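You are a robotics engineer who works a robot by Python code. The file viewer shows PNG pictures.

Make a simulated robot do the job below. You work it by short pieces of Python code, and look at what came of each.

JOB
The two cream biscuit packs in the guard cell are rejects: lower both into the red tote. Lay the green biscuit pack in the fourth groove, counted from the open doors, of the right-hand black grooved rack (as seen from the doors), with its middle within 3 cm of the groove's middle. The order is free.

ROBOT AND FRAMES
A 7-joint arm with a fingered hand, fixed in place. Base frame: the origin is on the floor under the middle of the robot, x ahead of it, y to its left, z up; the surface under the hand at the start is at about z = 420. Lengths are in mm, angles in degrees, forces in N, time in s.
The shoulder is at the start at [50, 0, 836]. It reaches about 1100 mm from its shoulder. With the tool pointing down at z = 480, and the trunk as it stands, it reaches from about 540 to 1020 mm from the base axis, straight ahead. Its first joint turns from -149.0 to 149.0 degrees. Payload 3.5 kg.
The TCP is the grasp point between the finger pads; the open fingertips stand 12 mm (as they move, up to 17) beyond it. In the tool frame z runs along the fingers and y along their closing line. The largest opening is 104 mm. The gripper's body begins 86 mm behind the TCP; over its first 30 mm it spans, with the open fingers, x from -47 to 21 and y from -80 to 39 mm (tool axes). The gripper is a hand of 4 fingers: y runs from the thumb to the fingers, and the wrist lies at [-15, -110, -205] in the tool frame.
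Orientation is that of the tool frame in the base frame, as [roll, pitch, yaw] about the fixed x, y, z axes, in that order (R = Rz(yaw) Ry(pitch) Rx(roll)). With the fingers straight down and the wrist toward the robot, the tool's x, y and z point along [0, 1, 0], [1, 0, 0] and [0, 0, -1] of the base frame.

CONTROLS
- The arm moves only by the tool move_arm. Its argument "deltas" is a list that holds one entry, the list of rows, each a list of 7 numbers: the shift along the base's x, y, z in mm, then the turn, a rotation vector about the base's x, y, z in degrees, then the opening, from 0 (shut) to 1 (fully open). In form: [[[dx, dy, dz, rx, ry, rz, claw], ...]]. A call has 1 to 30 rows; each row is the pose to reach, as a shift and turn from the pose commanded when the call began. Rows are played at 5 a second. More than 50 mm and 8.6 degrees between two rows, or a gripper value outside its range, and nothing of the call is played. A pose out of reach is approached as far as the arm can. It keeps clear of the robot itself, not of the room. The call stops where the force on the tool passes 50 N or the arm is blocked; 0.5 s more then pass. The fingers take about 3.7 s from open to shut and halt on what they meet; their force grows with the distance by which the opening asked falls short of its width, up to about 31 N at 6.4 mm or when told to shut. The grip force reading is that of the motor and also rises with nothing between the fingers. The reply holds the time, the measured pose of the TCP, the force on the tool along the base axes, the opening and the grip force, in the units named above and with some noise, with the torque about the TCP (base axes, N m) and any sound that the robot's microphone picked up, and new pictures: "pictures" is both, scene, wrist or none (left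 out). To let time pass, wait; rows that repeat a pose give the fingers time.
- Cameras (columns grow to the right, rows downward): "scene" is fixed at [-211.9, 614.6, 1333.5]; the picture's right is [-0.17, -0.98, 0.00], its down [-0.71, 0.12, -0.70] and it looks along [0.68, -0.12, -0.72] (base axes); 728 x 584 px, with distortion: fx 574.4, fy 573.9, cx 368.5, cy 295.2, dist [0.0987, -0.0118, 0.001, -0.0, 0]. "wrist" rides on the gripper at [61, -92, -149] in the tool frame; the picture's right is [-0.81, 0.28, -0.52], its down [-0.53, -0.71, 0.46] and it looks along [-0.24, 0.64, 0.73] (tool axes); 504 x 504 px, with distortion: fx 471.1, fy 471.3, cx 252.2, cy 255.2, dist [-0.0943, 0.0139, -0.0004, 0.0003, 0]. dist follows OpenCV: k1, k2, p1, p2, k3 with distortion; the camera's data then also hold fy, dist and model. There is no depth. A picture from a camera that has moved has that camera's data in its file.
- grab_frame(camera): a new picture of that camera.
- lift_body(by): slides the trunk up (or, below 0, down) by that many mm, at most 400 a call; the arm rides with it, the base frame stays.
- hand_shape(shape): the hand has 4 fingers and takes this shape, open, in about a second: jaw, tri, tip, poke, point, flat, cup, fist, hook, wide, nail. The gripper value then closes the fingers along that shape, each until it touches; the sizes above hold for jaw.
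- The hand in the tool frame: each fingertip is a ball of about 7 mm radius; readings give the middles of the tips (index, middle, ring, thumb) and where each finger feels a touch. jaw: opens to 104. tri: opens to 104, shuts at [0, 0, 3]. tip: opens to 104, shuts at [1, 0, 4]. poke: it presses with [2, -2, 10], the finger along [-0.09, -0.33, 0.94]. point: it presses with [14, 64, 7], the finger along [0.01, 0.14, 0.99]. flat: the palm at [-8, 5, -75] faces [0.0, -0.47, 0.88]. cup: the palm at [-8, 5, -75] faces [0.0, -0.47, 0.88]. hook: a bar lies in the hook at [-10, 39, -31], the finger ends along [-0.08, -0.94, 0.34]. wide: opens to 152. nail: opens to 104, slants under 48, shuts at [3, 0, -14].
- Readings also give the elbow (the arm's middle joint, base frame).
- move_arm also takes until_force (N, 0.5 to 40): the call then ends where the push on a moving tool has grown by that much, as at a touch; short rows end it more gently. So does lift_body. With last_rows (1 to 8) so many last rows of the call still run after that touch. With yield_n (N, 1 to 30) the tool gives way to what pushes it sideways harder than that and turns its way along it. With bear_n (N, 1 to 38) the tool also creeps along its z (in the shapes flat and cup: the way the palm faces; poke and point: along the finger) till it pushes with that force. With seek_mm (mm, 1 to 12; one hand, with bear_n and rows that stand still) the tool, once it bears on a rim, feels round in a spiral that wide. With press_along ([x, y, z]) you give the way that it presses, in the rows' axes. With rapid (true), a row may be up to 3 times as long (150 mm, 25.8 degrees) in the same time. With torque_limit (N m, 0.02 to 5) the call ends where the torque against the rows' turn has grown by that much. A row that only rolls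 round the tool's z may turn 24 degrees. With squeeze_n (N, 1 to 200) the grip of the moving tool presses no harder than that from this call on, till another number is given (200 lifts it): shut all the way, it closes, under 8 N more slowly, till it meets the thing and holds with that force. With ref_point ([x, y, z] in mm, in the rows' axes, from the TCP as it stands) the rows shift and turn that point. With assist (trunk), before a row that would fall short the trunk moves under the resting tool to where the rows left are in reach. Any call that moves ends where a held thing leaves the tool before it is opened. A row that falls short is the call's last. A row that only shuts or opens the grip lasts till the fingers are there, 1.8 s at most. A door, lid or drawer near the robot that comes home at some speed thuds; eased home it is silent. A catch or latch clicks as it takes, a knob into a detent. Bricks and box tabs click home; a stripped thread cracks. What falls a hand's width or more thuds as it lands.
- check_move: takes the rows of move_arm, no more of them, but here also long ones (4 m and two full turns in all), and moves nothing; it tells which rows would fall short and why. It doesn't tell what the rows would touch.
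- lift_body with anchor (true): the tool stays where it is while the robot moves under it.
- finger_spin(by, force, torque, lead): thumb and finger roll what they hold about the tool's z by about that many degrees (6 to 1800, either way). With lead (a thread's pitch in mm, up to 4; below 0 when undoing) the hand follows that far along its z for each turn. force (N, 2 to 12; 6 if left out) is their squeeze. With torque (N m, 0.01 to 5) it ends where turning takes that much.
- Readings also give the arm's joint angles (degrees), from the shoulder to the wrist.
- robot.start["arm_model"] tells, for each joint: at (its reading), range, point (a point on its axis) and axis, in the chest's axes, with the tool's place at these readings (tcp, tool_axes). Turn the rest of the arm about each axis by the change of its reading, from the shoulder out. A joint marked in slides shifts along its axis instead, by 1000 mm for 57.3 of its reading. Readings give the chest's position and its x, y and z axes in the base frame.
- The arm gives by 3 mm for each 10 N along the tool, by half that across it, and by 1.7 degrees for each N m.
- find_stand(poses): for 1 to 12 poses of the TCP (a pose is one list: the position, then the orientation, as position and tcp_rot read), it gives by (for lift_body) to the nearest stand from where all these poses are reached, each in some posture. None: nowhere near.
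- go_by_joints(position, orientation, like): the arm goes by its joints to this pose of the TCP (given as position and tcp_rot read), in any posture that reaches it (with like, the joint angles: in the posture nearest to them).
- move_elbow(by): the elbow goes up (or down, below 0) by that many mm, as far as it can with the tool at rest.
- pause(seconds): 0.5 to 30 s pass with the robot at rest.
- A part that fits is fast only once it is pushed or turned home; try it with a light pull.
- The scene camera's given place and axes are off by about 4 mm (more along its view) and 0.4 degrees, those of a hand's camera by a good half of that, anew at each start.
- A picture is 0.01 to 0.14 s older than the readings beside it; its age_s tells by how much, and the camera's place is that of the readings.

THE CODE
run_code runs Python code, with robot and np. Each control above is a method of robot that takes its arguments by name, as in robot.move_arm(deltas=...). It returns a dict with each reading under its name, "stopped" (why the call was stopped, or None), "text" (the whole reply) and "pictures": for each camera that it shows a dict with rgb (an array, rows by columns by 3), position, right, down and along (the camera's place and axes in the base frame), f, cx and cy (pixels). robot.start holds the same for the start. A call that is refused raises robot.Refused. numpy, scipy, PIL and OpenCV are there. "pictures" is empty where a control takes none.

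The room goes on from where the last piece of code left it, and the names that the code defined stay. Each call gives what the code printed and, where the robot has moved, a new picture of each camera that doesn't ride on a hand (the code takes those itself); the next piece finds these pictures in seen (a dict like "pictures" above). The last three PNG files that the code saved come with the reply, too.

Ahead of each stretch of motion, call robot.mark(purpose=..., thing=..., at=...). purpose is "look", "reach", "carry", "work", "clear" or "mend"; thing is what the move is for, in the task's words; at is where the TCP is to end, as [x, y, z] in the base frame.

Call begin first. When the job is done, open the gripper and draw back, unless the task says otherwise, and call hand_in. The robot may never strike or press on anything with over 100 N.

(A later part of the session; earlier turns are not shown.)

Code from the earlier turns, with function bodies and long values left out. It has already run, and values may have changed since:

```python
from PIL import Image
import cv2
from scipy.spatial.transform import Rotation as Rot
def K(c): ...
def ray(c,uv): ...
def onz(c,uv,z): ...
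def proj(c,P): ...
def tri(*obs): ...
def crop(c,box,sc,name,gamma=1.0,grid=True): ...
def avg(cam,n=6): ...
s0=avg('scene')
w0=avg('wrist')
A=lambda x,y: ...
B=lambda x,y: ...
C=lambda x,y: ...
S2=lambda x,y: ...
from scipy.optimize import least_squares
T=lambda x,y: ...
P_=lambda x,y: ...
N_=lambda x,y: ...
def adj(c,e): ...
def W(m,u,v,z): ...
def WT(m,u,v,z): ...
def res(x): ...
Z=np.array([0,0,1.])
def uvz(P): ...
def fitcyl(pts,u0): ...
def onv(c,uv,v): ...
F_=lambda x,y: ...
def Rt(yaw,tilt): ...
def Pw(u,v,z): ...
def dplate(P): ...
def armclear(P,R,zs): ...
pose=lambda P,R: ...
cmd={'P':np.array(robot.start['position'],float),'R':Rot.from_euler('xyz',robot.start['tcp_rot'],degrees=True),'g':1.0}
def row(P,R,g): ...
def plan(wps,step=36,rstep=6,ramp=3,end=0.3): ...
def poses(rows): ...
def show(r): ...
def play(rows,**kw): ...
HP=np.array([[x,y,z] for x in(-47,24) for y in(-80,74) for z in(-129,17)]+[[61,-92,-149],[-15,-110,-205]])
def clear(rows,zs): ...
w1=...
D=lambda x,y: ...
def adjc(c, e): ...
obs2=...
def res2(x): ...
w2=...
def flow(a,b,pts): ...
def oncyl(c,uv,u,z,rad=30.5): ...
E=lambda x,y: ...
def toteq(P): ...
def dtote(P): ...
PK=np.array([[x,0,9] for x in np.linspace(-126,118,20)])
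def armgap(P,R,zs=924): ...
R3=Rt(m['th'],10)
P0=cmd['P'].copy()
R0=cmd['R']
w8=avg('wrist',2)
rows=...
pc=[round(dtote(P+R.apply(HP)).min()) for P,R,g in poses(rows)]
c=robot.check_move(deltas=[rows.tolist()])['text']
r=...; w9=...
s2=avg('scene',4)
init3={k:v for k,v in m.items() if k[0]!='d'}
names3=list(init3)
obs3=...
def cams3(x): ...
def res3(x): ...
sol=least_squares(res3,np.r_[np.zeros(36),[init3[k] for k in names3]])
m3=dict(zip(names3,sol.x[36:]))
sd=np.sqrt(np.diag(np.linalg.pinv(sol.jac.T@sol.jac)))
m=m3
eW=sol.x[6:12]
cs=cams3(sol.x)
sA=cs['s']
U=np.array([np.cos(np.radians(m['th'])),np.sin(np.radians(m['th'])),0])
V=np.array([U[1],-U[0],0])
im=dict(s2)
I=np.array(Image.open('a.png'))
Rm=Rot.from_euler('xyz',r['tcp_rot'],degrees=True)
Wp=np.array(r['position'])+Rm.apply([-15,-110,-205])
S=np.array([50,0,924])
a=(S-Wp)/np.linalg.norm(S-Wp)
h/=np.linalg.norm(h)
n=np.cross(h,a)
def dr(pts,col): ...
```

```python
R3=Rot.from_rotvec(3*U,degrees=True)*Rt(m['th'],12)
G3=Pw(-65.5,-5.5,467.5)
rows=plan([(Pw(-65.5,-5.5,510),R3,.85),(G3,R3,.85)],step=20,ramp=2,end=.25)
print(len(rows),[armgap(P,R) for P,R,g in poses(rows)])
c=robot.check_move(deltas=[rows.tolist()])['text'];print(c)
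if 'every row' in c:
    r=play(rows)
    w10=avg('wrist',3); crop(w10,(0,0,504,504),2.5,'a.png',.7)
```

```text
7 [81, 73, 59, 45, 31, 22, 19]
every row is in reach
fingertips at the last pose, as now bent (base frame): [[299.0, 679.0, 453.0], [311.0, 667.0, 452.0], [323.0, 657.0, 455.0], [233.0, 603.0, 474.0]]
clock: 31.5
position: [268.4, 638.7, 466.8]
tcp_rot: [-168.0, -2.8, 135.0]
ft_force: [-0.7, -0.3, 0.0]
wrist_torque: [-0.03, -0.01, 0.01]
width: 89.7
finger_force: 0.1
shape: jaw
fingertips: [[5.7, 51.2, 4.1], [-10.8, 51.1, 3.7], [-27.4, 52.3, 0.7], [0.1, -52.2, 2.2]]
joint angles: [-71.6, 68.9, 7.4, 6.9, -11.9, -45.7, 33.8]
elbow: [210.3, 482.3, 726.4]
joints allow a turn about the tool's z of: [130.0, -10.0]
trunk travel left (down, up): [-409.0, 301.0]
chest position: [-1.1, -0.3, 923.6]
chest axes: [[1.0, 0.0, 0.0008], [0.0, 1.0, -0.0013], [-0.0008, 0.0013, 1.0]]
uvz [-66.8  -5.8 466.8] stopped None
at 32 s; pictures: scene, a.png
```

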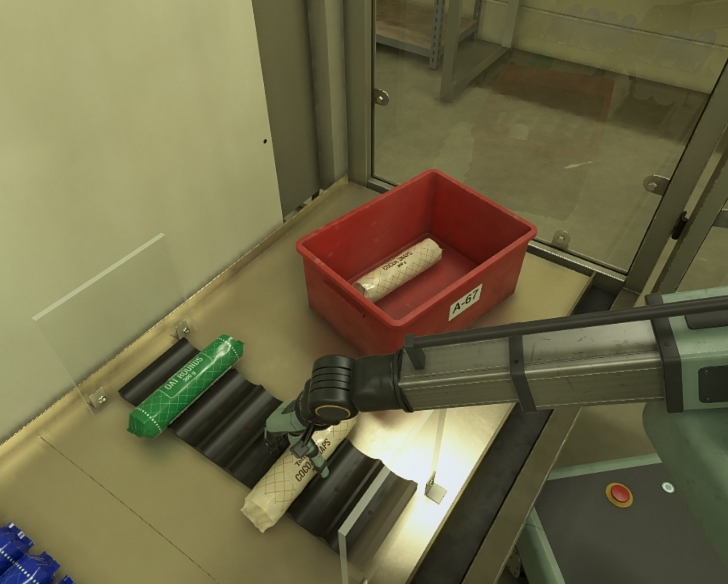

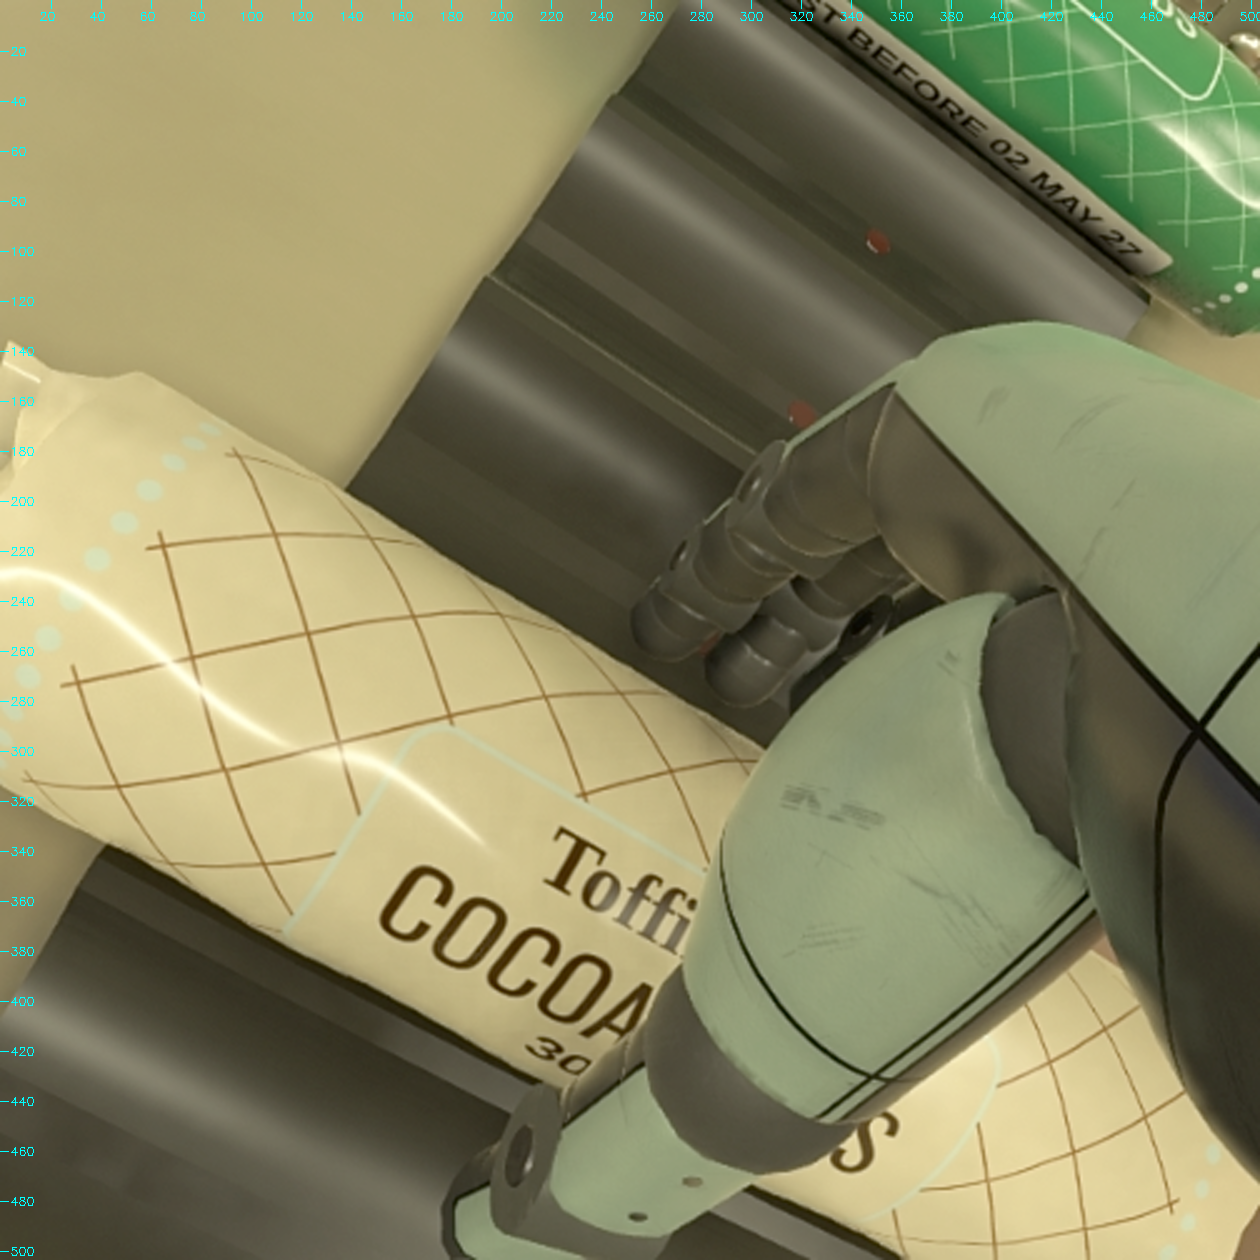

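```python
r=play([row(G3,R3,0)],squeeze_n=16)
w11=avg('wrist',2); crop(w11,(0,0,504,504),2,'a.png',.7)
s3=avg('scene',3); crop(s3,(280,150,560,400),4,'b.png',.7)
```

```text
clock: 33.9
position: [268.9, 639.0, 466.9]
tcp_rot: [-168.0, -2.8, 135.0]
ft_force: [0.3, -0.6, -0.1]
mean force: [0.13, 0.26, 0.22]
wrist_torque: [0.0, 0.0, 0.01]
width: 55.1
finger_force: 16.3
shape: jaw
fingertips: [[6.2, 32.7, 3.7], [-10.7, 33.2, 4.0], [-28.0, 33.2, -0.7], [0.1, -37.6, 3.3]]
touch: [[6.1, 28.8, 5.1], [-10.9, 28.7, 3.4], [-27.9, 28.6, 2.2], [0.5, -32.4, 4.9]]
joint angles: [-71.6, 68.9, 7.4, 6.9, -11.9, -45.7, 33.7]
elbow: [209.8, 485.4, 728.0]
joints allow a turn about the tool's z of: [130.0, -10.0]
trunk travel left (down, up): [-409.0, 301.0]
chest position: [-1.1, -0.3, 923.6]
chest axes: [[1.0, 0.0, 0.0008], [0.0, 1.0, -0.0013], [-0.0008, 0.0013, 1.0]]
uvz [-66.2  -5.6 466.9] stopped None
at 34 s; pictures: scene, a.png, b.png
```

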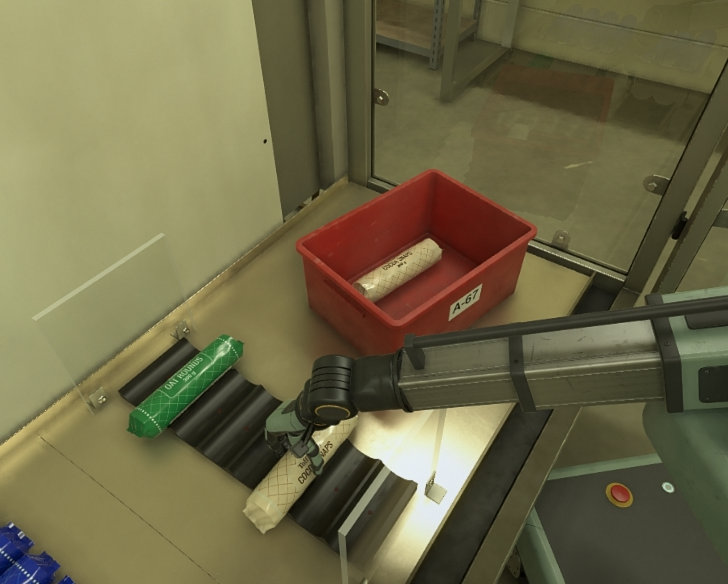

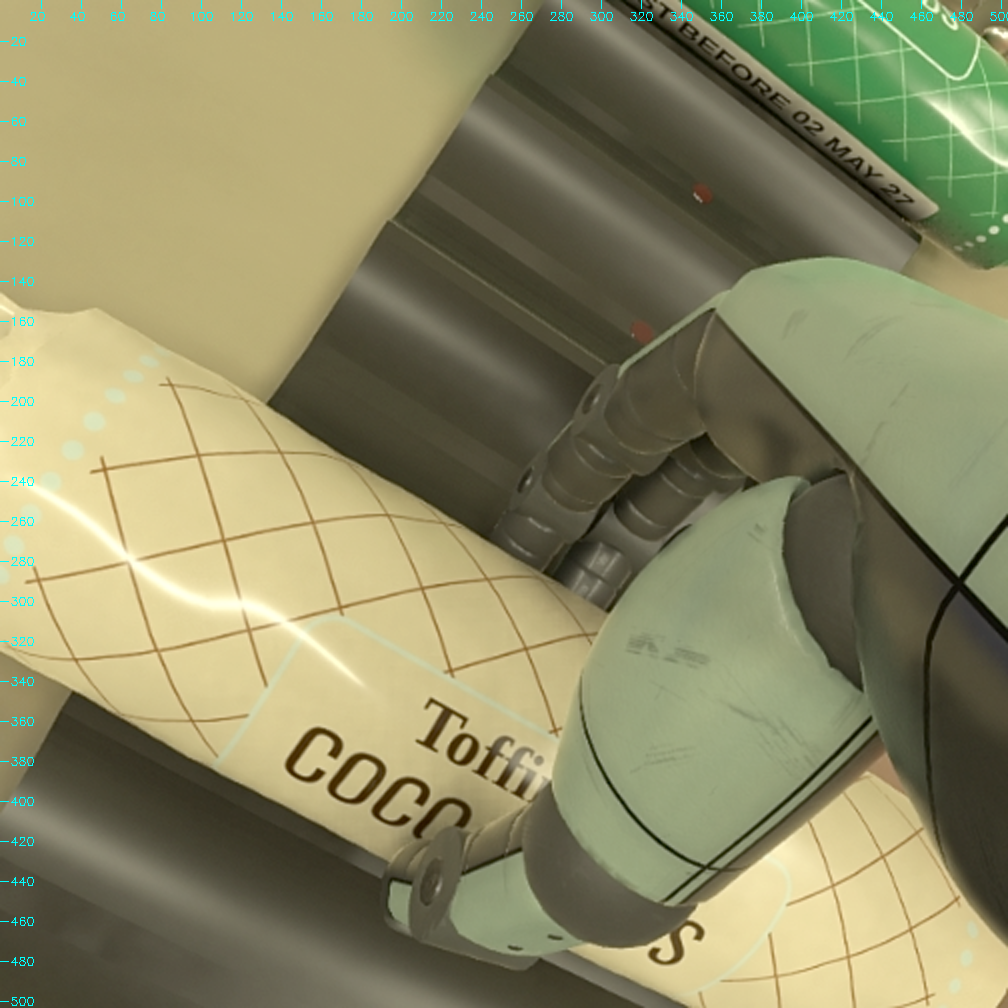

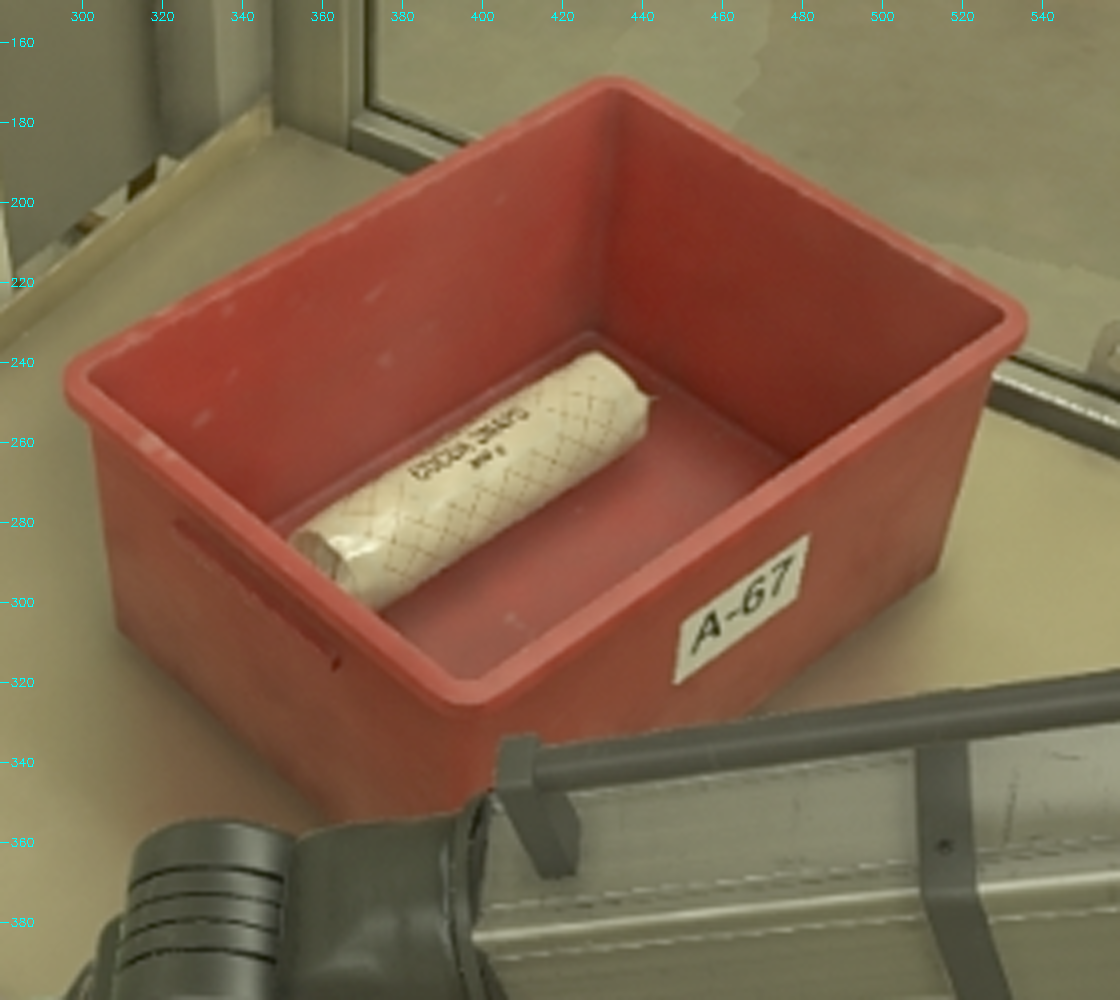

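```python
UT=(WT(m,1,0,0)-WT(m,0,0,0))
Q=lambda x,y:(280+x/4-.5,150+y/4-.5)
print('first pack axis',[toteq(onz(sA,Q(*p),456)).round() for p in [(350,560),(480,478),(615,398)]])
RT2=Rot.from_rotvec(1*UT,degrees=True)*Rt(m['tth'],13)
Rmid=Rot.from_rotvec(2*UT,degrees=True)*Rt(38,12.5)
robot.mark(purpose='carry',thing='second cream biscuit pack',at=WT(m,-42,-5,466).round().tolist())
rows=plan([(G3+Z*60,R3,0),(Pw(-62,5,625),R3,0),(Pw(-50,100,692),R3,0),(Pw(-25,300,697),Rmid,0),(WT(m,-42,-13,650),RT2,0),(WT(m,-42,-5,570),RT2,0),(WT(m,-42,-5,492),RT2,0)],step=32,ramp=3)
if len(rows)<30: rows=np.vstack([row(G3+Z*3.5,R3,0),rows])
print(len(rows),[armgap(P,R) for P,R,g in poses(rows)]); pc=[round(dtote(P+R.apply(PK)).min()-31) for P,R,g in poses(rows)]; print(pc)
c=robot.check_move(deltas=[rows.tolist()])['text'];print(c)
if 'every row' in c and min(pc)>20 and toteq(onz(sA,Q(480,478),456))[0]>42:
    r=play(rows)
    w12=avg('wrist',3); crop(w12,(0,0,504,504),2,'a.png',.7)
```

```text
first pack axis [array([ 57., -84., 456.]), array([ 57.,  13., 456.]), array([ 54., 119., 456.])]
29 [21, 26, 39, 58, 84, 110, 136, 160, 178, 192, 203, 209, 215, 219, 225, 233, 242, 253, 262, 271, 280, 286, 282, 272, 262, 253, 247, 243, 241]
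[81, 81, 81, 81, 81, 79, 75, 69, 60, 54, 52, 51, 54, 56, 58, 60, 62, 63, 60, 54, 47, 45, 38, 33, 34, 34, 34, 34, 34]
every row is in reach
fingertips at the last pose, as now bent (base frame): [[628.0, 362.0, 480.0], [637.0, 347.0, 480.0], [646.0, 333.0, 483.0], [572.0, 321.0, 497.0]]
clock: 35.6
position: [269.7, 639.5, 564.0]
tcp_rot: [-168.1, -2.8, 135.1]
ft_force: [0.3, 0.7, -0.4]
wrist_torque: [-0.01, 0.01, -0.06]
width: 15.6
finger_force: 0.0
shape: jaw
fingertips: [[5.3, 14.8, 3.6], [-10.9, 15.8, 4.3], [-27.1, 22.4, -0.8], [0.5, -17.6, 2.2]]
joint angles: [-71.5, 77.2, 6.6, 6.1, -10.5, -53.8, 31.5]
elbow: [213.4, 479.6, 811.3]
joints allow a turn about the tool's z of: [110.0, -150.0]
trunk travel left (down, up): [-409.0, 301.0]
chest position: [-1.1, -0.3, 923.6]
chest axes: [[1.0, 0.0, 0.0008], [0.0, 1.0, -0.0013], [-0.0008, 0.0013, 1.0]]
stopped in row 6: the held thing left the tool; the commanded pose is now the measured one
uvz [-65.3  -5.4 564. ] stopped stopped in row 6: the held thing left the tool; the commanded pose is now the measured one
at 36 s; pictures: scene, a.png
```

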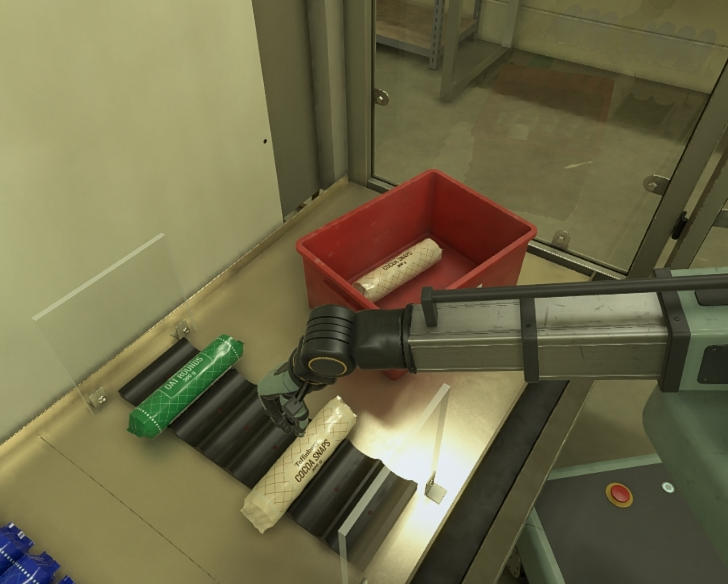

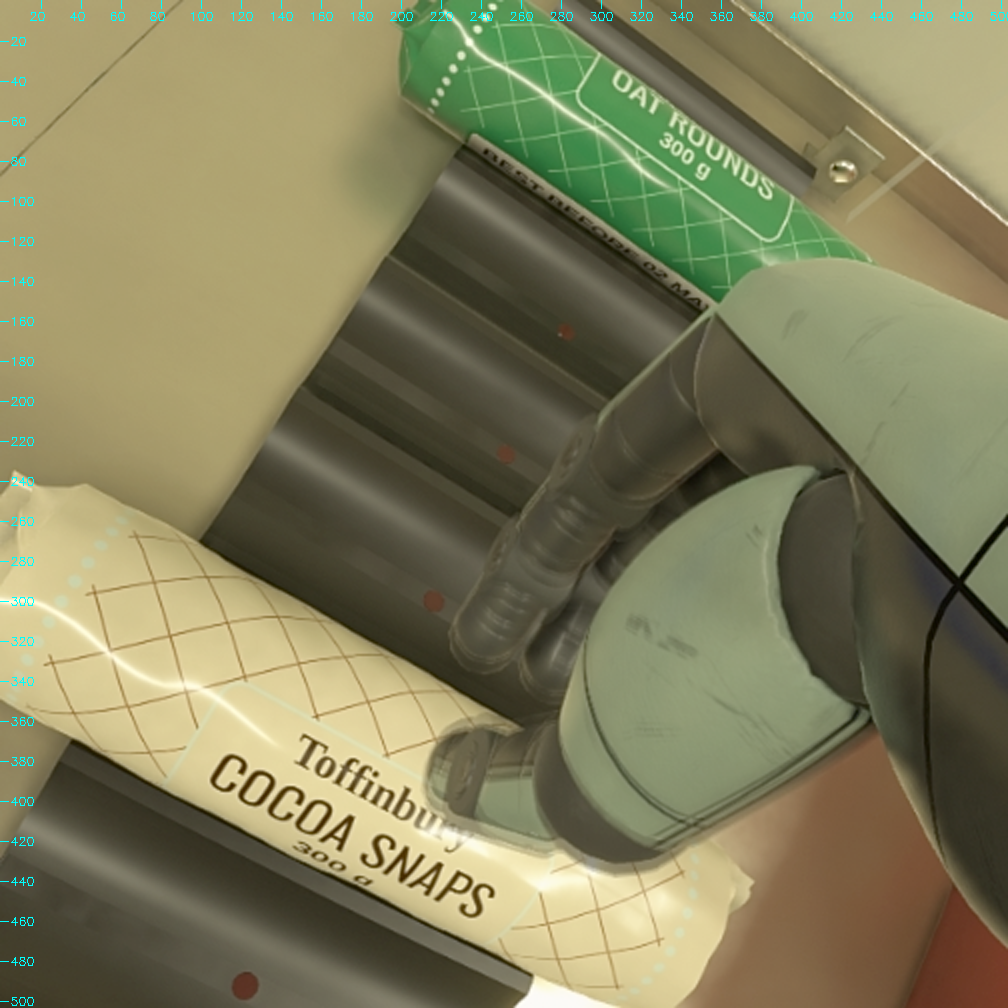

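```python
w12=avg('wrist',3); cz=adjc(w12,eW)
print('c3',fitcyl([(cz,E(*p)) for p in [(200,540),(400,656),(510,718),(71,740),(300,857),(530,974)]],-m['p']))
print('label',uvz(oncyl(cz,E(352,838),-m['p'],462)))
G3=Pw(-66,-5,461)
robot.mark(purpose='mend',thing='second cream biscuit pack',at=G3.round().tolist())
P0=cmd['P'].copy()
zs=list(np.linspace(P0[2],514,14)[1:])+[506,496,485,475,468,463.5,461]
rows=np.array([row(np.r_[(P0+(G3-P0)*min(1,(i+1)/13))[:2],z],R3,.85) for i,z in enumerate(zs)])
print([armgap(P,R) for P,R,g in poses(rows)])
c=robot.check_move(deltas=[rows.tolist()])['text'];print(c)
if 'every row' in c:
    r=play(rows)
    w13=avg('wrist',3); crop(w13,(0,0,504,504),2.5,'a.png',.7)
```

```text
c3 (array([-66.8, 468.2,  30.6]), array([ 0.3, -0.1, -0.2, -0.2, -0.5,  0.7, -0. ]))
label [-88.6  -2.8 483.3]
[93, 90, 86, 83, 80, 77, 74, 71, 67, 64, 61, 58, 55, 49, 41, 32, 24, 19, 15, 13]
every row is in reach
fingertips at the last pose, as now bent (base frame): [[269.0, 648.0, 455.0], [284.0, 638.0, 453.0], [300.0, 632.0, 455.0], [262.0, 631.0, 459.0]]
clock: 40.3
position: [271.5, 638.4, 462.5]
tcp_rot: [-167.9, -2.8, 135.1]
ft_force: [0.0, 0.2, -0.9]
wrist_torque: [0.03, -0.03, 0.0]
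width: 91.6
finger_force: 0.0
shape: jaw
fingertips: [[5.7, 51.7, 4.0], [-11.5, 51.5, 3.4], [-28.0, 51.2, -0.1], [0.0, -52.4, 3.1]]
joint angles: [-71.3, 68.6, 7.4, 6.9, -11.8, -45.4, 33.5]
elbow: [213.3, 487.4, 721.0]
joints allow a turn about the tool's z of: [130.0, 0.0]
trunk travel left (down, up): [-409.0, 301.0]
chest position: [-1.0, -0.3, 923.6]
chest axes: [[1.0, 0.0, 0.0008], [0.0, 1.0, -0.0013], [-0.0008, 0.0013, 1.0]]
uvz [-64.8  -3.4 462.5] stopped None
at 40 s; pictures: scene, a.png
```

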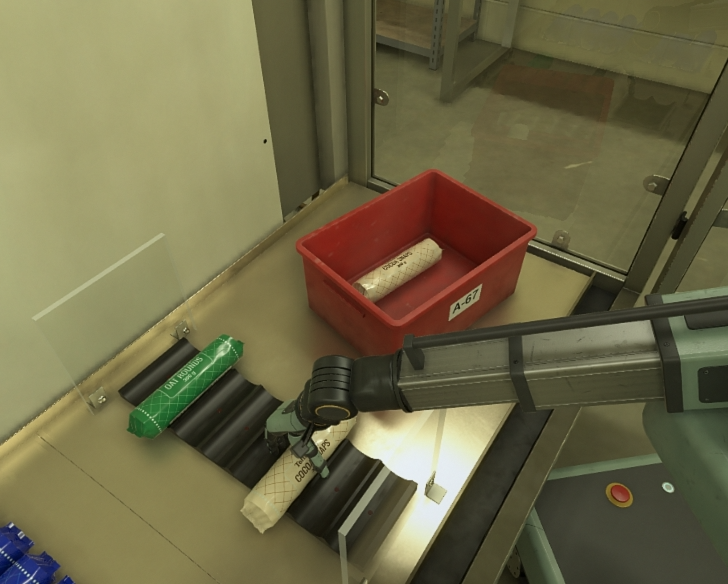

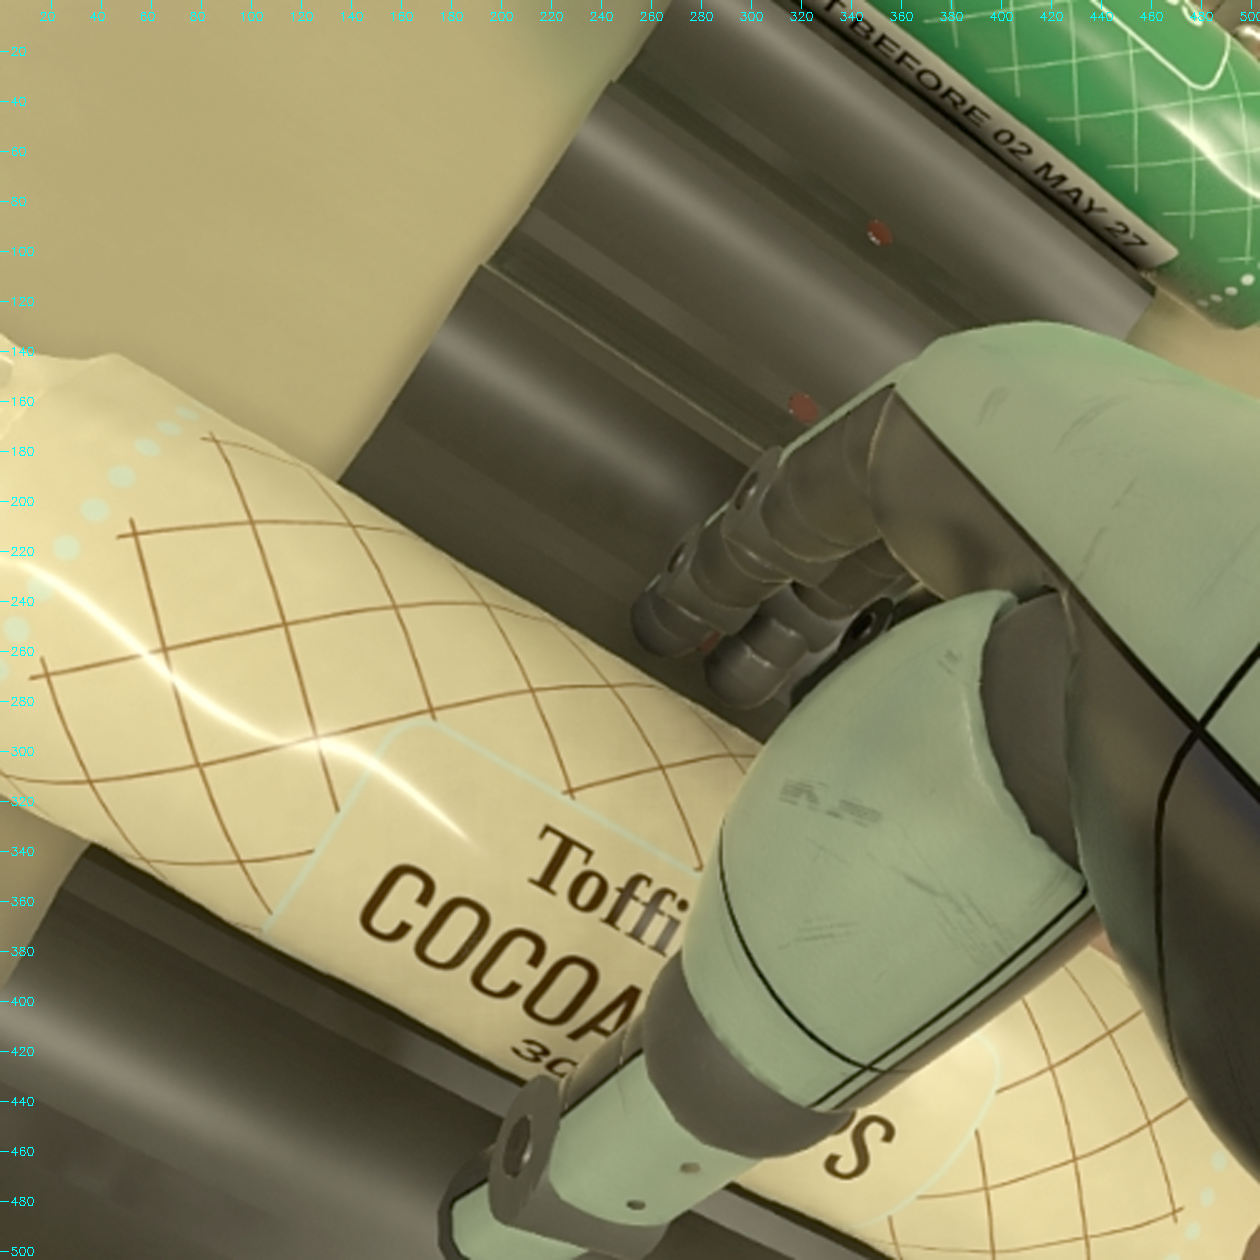

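```python
G3=Pw(-66.8,-6,459.7)
c=robot.check_move(deltas=[[row(G3,R3,.85)]])['text'];print(c)
if 'every row' not in c: G3=cmd['P'].copy()
r=play([row(G3,R3,.8),row(G3,R3,0)],squeeze_n=18)
w14=avg('wrist',2); crop(w14,(0,0,504,504),2,'a.png',.7)
```

```text
every row is in reach
fingertips at the last pose, as now bent (base frame): [[299.0, 679.0, 446.0], [310.0, 667.0, 446.0], [324.0, 656.0, 448.0], [232.0, 602.0, 469.0]]
clock: 42.4
position: [268.6, 639.7, 460.4]
tcp_rot: [-167.9, -2.8, 135.1]
ft_force: [1.0, -0.1, -0.8]
wrist_torque: [0.02, 0.01, 0.04]
width: 56.3
finger_force: 17.7
shape: jaw
fingertips: [[5.4, 32.7, 3.7], [-10.3, 33.8, 3.9], [-27.6, 34.0, -0.5], [-0.1, -38.1, 3.0]]
touch: [[5.7, 29.1, 3.2], [-11.1, 29.2, 2.7], [-27.9, 29.0, -0.4], [-0.3, -33.0, 2.9]]
joint angles: [-71.5, 68.4, 7.4, 6.9, -11.9, -45.2, 33.7]
elbow: [212.3, 483.9, 721.1]
joints allow a turn about the tool's z of: [130.0, 0.0]
trunk travel left (down, up): [-409.0, 301.0]
chest position: [-1.0, -0.3, 923.6]
chest axes: [[1.0, 0.0, 0.0008], [0.0, 1.0, -0.0013], [-0.0008, 0.0013, 1.0]]
uvz [-65.9  -6.3 460.4] stopped None
at 42 s; pictures: scene, a.png
```

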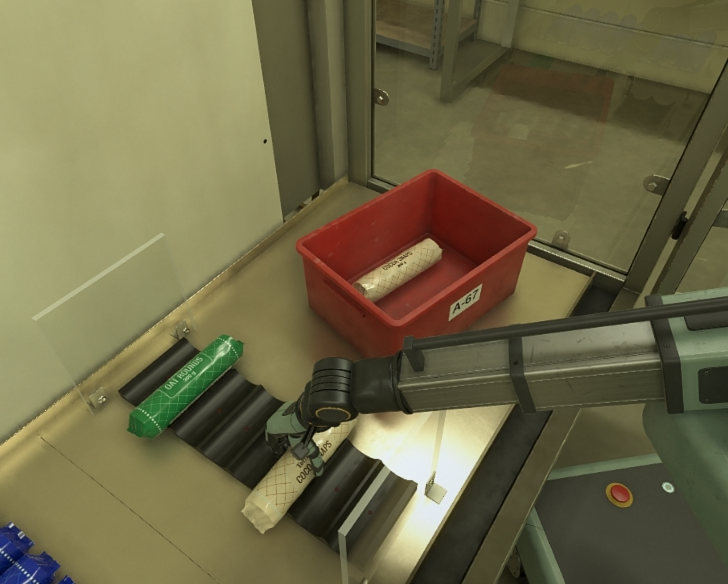

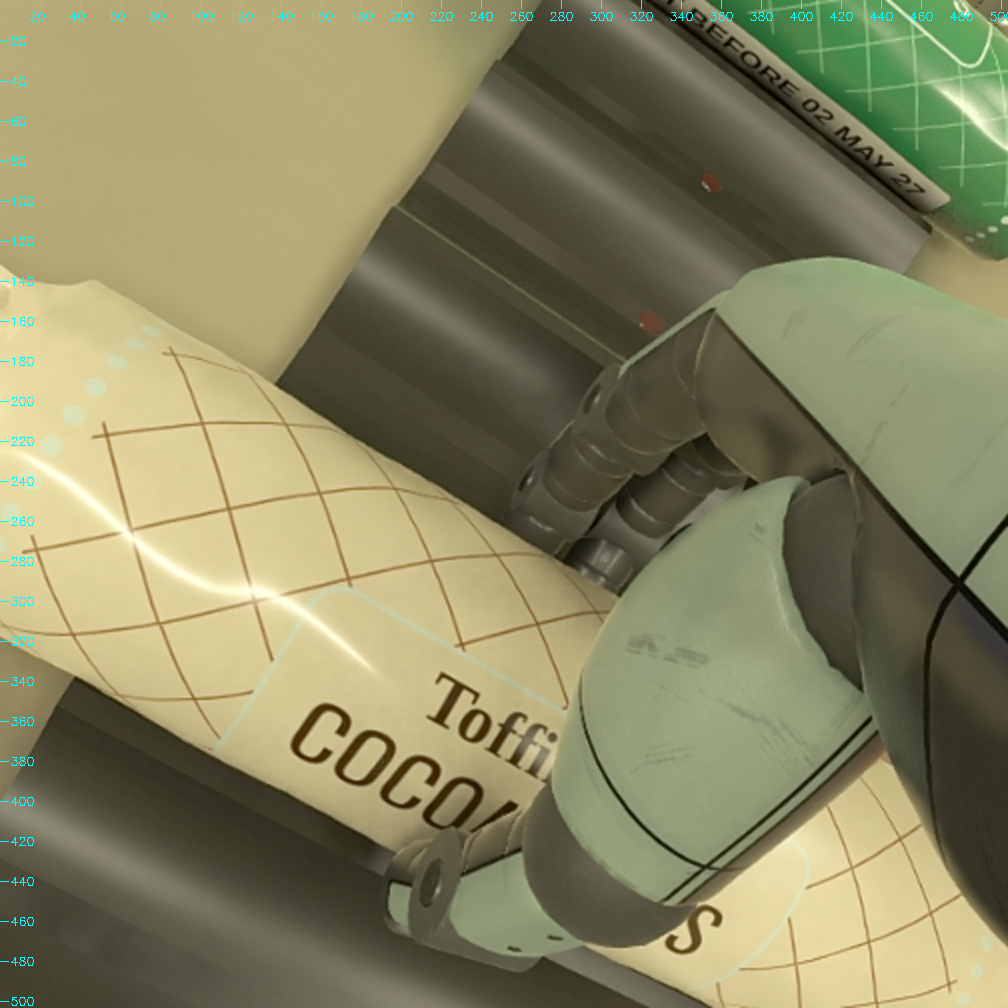

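```python
RT2=Rot.from_rotvec(3*UT,degrees=True)*Rt(m['tth'],13)
Rmid=Rot.from_rotvec(3*UT,degrees=True)*Rt(38,12.5)
robot.mark(purpose='carry',thing='second cream biscuit pack',at=WT(m,-40,-5,458).round().tolist())
r=play([row(G3+Z*z,R3,0) for z in (3,9,18,28,35)])
w15=avg('wrist',2); fl=np.array(flow(w14,w15,np.array([(174,355),(105,435),(322,428),(232,520),(450,700),(900,810),(930,880)])/2)); print(fl.round(1).tolist())
crop(w15,(0,0,504,504),2,'b.png',.7)
rows=plan([(G3+Z*90,R3,0),(Pw(-62,5,625),R3,0),(Pw(-50,100,685),R3,0),(Pw(-25,300,690),Rmid,0),(WT(m,-40,-13,645),RT2,0),(WT(m,-40,-5,565),RT2,0),(WT(m,-40,-5,478),RT2,0)],step=32,ramp=3)
pc=[round(dtote(P+R.apply(PK)).min()-31) for P,R,g in poses(rows)]; print(len(rows),pc)
c=robot.check_move(deltas=[rows.tolist()])['text'];print(c)
if not r['stopped'] and r['width']>54.5 and np.median(np.abs(fl))<2 and 'every row' in c and min(pc)>20:
    r=play(rows)
    w16=avg('wrist',3); crop(w16,(0,0,504,504),2,'a.png',.7)
```

```text
clock: 43.9
position: [268.4, 637.7, 494.9]
tcp_rot: [-168.0, -2.8, 135.1]
ft_force: [-0.3, -0.1, -2.7]
wrist_torque: [0.02, -0.03, 0.03]
width: 53.4
finger_force: 17.9
shape: jaw
fingertips: [[7.3, 33.3, 4.2], [-11.6, 32.5, 4.0], [-26.7, 31.4, 0.0], [0.3, -37.1, 3.5]]
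touch: [[7.1, 29.2, 4.8], [-11.5, 28.2, 4.7], [-27.5, 25.7, 2.4], [-0.5, -32.4, 4.7]]
joint angles: [-71.6, 71.3, 7.0, 6.6, -11.5, -48.0, 33.1]
elbow: [214.0, 482.7, 752.0]
joints allow a turn about the tool's z of: [120.0, -170.0]
trunk travel left (down, up): [-409.0, 301.0]
chest position: [-1.0, -0.2, 923.6]
chest axes: [[1.0, 0.0, 0.0007], [0.0, 1.0, -0.0015], [-0.0007, 0.0015, 1.0]]
uvz [-67.5  -5.1 494.9] stopped None
[[30.5, -2.1], [21.7, -11.1], [12.9, -3.5], [-18.1, 1.3], [11.9, 3.3], [-16.1, 31.0], [29.8, 112.3]]
27 [81, 81, 81, 80, 76, 69, 58, 49, 45, 44, 47, 49, 51, 53, 55, 57, 54, 49, 44, 44, 35, 33, 34, 34, 34, 34, 34]
every row is in reach
fingertips at the last pose, as now bent (base frame): [[630.0, 364.0, 468.0], [639.0, 349.0, 467.0], [646.0, 334.0, 471.0], [576.0, 322.0, 484.0]]
at 44 s; pictures: scene, b.png
```

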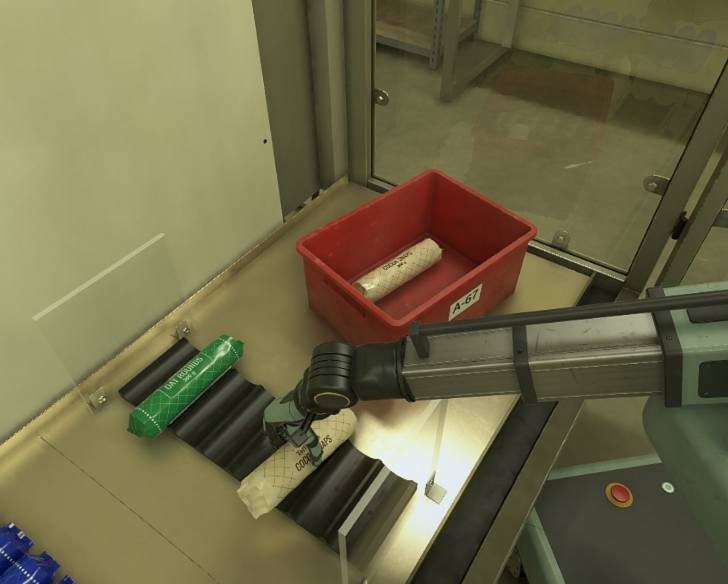

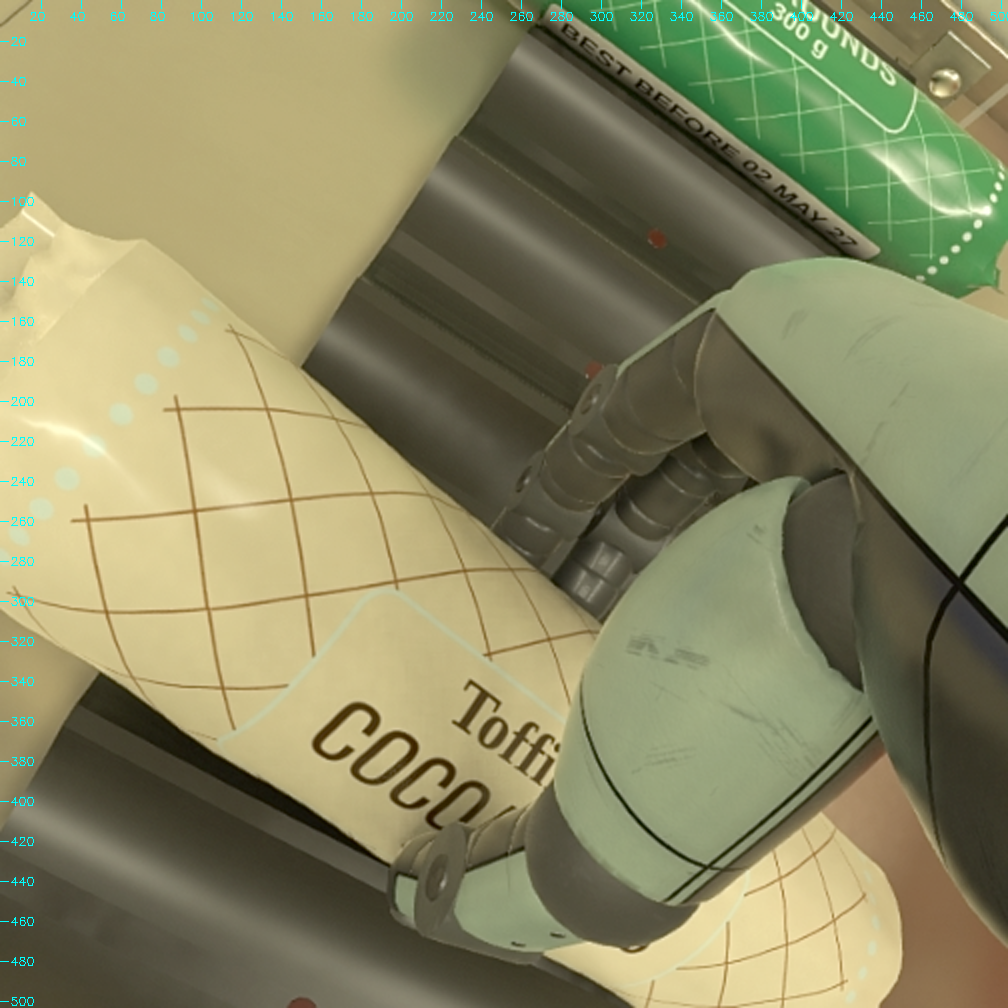

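```python
def rigid(ca,cb,pp,u,z):
    X=np.array([oncyl(ca,E(*a),u,z,31) for a,b in pp]);c0=Pw(u,0,z);M=np.c_[U,V,Z]
    s_=least_squares(lambda x:(proj(cb,c0+M@x[:3]+Rot.from_rotvec(M@x[3:],degrees=True).apply(X-c0))-[E(*b) for a,b in pp]).ravel(),np.r_[0,0,30,0,0,0.])
    print('shift uvz',s_.x[:3].round(1),'turn about U,V,Z',s_.x[3:].round(1),np.abs(s_.fun).max()); print([uvz(x).tolist() for x in X]); return s_.x
pp=[((172,354),(232,330)),((105,436),(177,409)),((34,551),(87,520)),((205,424),(268,408)),((232,511),(290,498)),((157,622),(208,608)),((258,602),(306,596)),((348,578),(396,581)),((464,644),(490,654)),((315,735),(336,733)),((960,876),(862,897)),((895,898),(823,919)),((907,996),(784,960+0)) ][:-1]
x=rigid(adjc(w14,eW),adjc(w15,eW),pp,-68.5,459)
w15b=avg('wrist',2); print(flow(w15,w15b,np.array([(177,409),(290,498),(208,608),(490,654),(823,919)])/2))
rr=robot.grab_frame(camera='scene'); print(rr.keys())
s4=avg('scene',4); crop(s4,(200,360,440,570),5,'a.png',.8)
```

```text
shift uvz [-2.5 -3.9 26.6] turn about U,V,Z [12.5 -4.8 -2.3] 2.4156595163150882
[[-50.7, -87.2, 484.4], [-70.8, -86.8, 489.9], [-89.0, -86.8, 482.3], [-60.4, -76.0, 488.9], [-70.9, -65.3, 489.9], [-89.2, -66.3, 482.1], [-80.5, -55.0, 487.6], [-70.8, -45.1, 489.9], [-70.7, -23.9, 489.9], [-92.1, -36.8, 479.1], [-62.0, 86.2, 489.3], [-72.5, 70.9, 489.7]]
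[[-51.22999954223633, -8.350000381469727], [-0.019999999552965164, -0.0], [-0.009999999776482582, -0.019999999552965164], [-0.05000000074505806, 0.03999999910593033], [-0.09000000357627869, 0.10000000149011612]]
dict_keys(['stopped', 'text', 'taken', 'pictures'])
at 44 s; pictures: a.png
```

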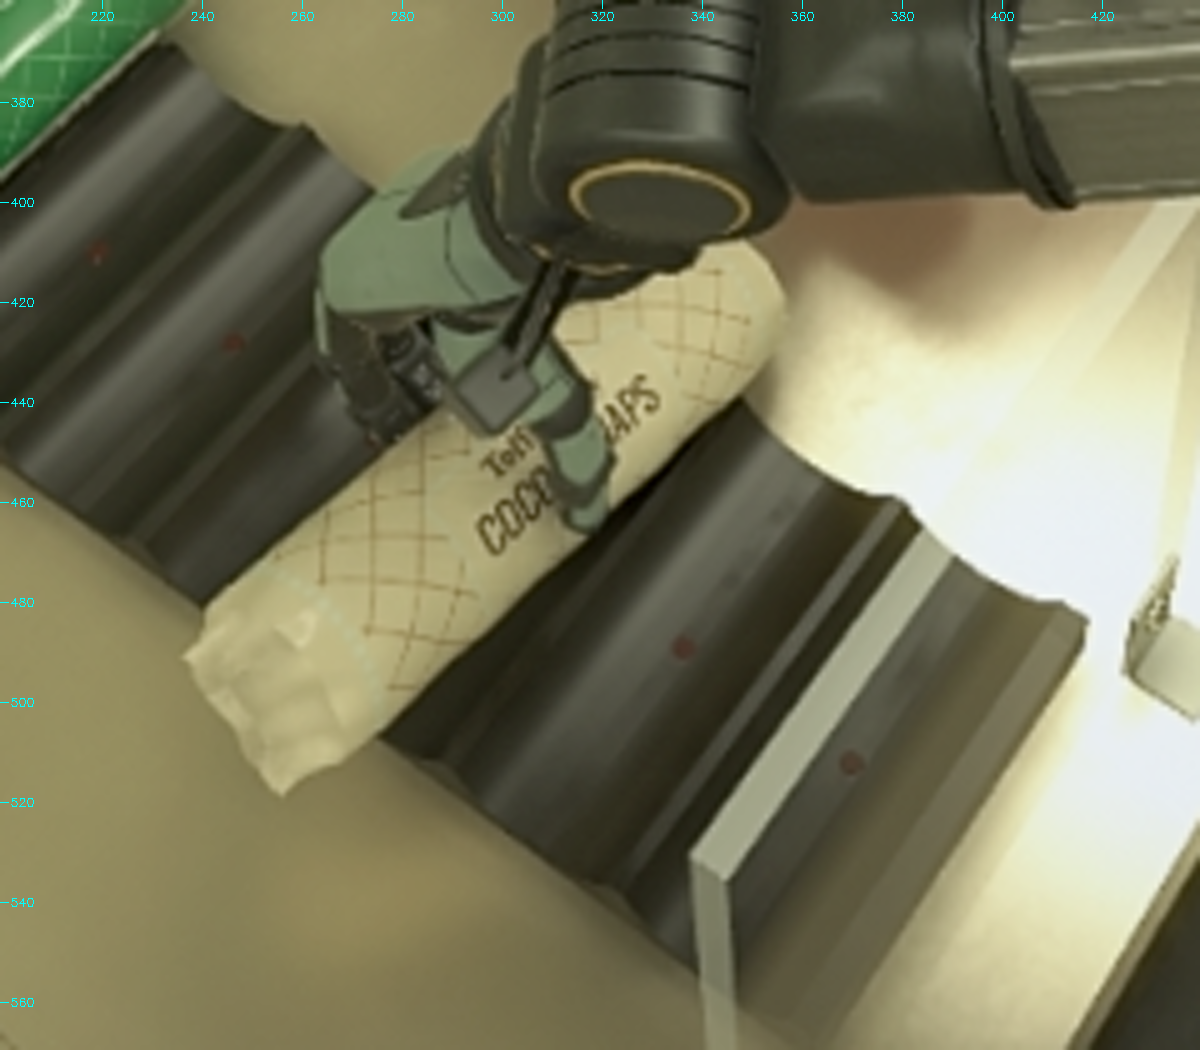

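```python
M=np.c_[U,V,Z]
Rnow=Rot.from_euler('xyz',r['tcp_rot'],degrees=True);Pnow=np.array(r['position'])
pk_tool=Rnow.inv().apply(Pw(-71,-4.4,484.6)-Pnow)
ax_tool=Rnow.inv().apply(Rot.from_rotvec(M@x[3:],degrees=True).apply(V))
Rb=Rt(m['th'],3); a=Rb.apply(ax_tool); w_=np.cross(a,V); Rs=Rot.from_rotvec(w_/np.linalg.norm(w_)*np.arcsin(np.linalg.norm(w_))*.9)*Rb
S5=Pw(66.8,-1,458)-Rs.apply(pk_tool)
print(pk_tool.round(1),ax_tool.round(3),uvz(S5),armgap(S5,Rs),armgap(Pw(67,-3,453),Rt(m['th'],1)))
robot.mark(purpose='mend',thing='second cream biscuit pack',at=S5.round().tolist())
from scipy.spatial.transform import Slerp
sl=Slerp([0,1],Rot.concatenate([cmd['R'],Rs]))
rows=plan([(Pw(-62,-5,508),sl(.35),0),(Pw(0,-4,512),sl(.8),0),(S5+Z*30-U*2,Rs,0),(S5-Z*1.5,Rs,0)],step=15,rstep=3,ramp=3,end=.25)
print(len(rows),[armgap(P,R) for P,R,g in poses(rows)])
print([(round(uvz(P)[0]),round((P+R.apply(pk_tool+80*ax_tool))[2]-31-443)) for P,R,g in poses(rows)])
c=robot.check_move(deltas=[rows.tolist()])['text'];print(c)
if 'every row' in c:
    r=play(rows)
    w16=avg('wrist',3); crop(w16,(0,0,504,504),2,'a.png',.7)
```

```text
[-1.2 -1.3 10.8] [-0.985 -0.012  0.174] [ 68.6  -3.9 468.4] 44 29
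16 [41, 43, 46, 47, 50, 54, 59, 63, 65, 66, 67, 66, 58, 50, 46, 43]
[(-67, -4), (-66, 2), (-63, 10), (-52, 16), (-38, 19), (-23, 21), (-9, 22), (6, 23), (21, 23), (35, 22), (50, 20), (63, 16), (68, 3), (68, -8), (69, -15), (69, -19)]
every row is in reach
fingertips at the last pose, as now bent (base frame): [[384.0, 761.0, 461.0], [397.0, 749.0, 464.0], [406.0, 737.0, 470.0], [340.0, 707.0, 467.0]]
clock: 47.4
position: [365.3, 733.9, 470.4]
tcp_rot: [-177.1, 8.7, 135.9]
ft_force: [-0.2, -0.4, 1.7]
wrist_torque: [-0.08, -0.04, 0.0]
width: 52.9
finger_force: 17.9
shape: jaw
fingertips: [[5.5, 33.1, 3.5], [-11.3, 32.6, 3.4], [-26.9, 28.7, -0.9], [0.3, -37.1, 3.5]]
touch: [[5.8, 27.9, 5.1], [-9.9, 29.1, 5.8], [-26.5, 22.8, 2.3], [-0.1, -31.6, 4.3]]
joint angles: [-70.9, 71.2, 10.3, 9.9, -29.1, -46.0, 38.0]
elbow: [251.5, 581.6, 716.3]
joints allow a turn about the tool's z of: [70.0, -110.0]
trunk travel left (down, up): [-409.0, 301.0]
chest position: [-1.0, -0.2, 923.7]
chest axes: [[1.0, 0.0, 0.0008], [0.0, 1.0, -0.0014], [-0.0008, 0.0014, 1.0]]
uvz [ 69.   -4.2 470.4] stopped None
at 47 s; pictures: scene, a.png
```

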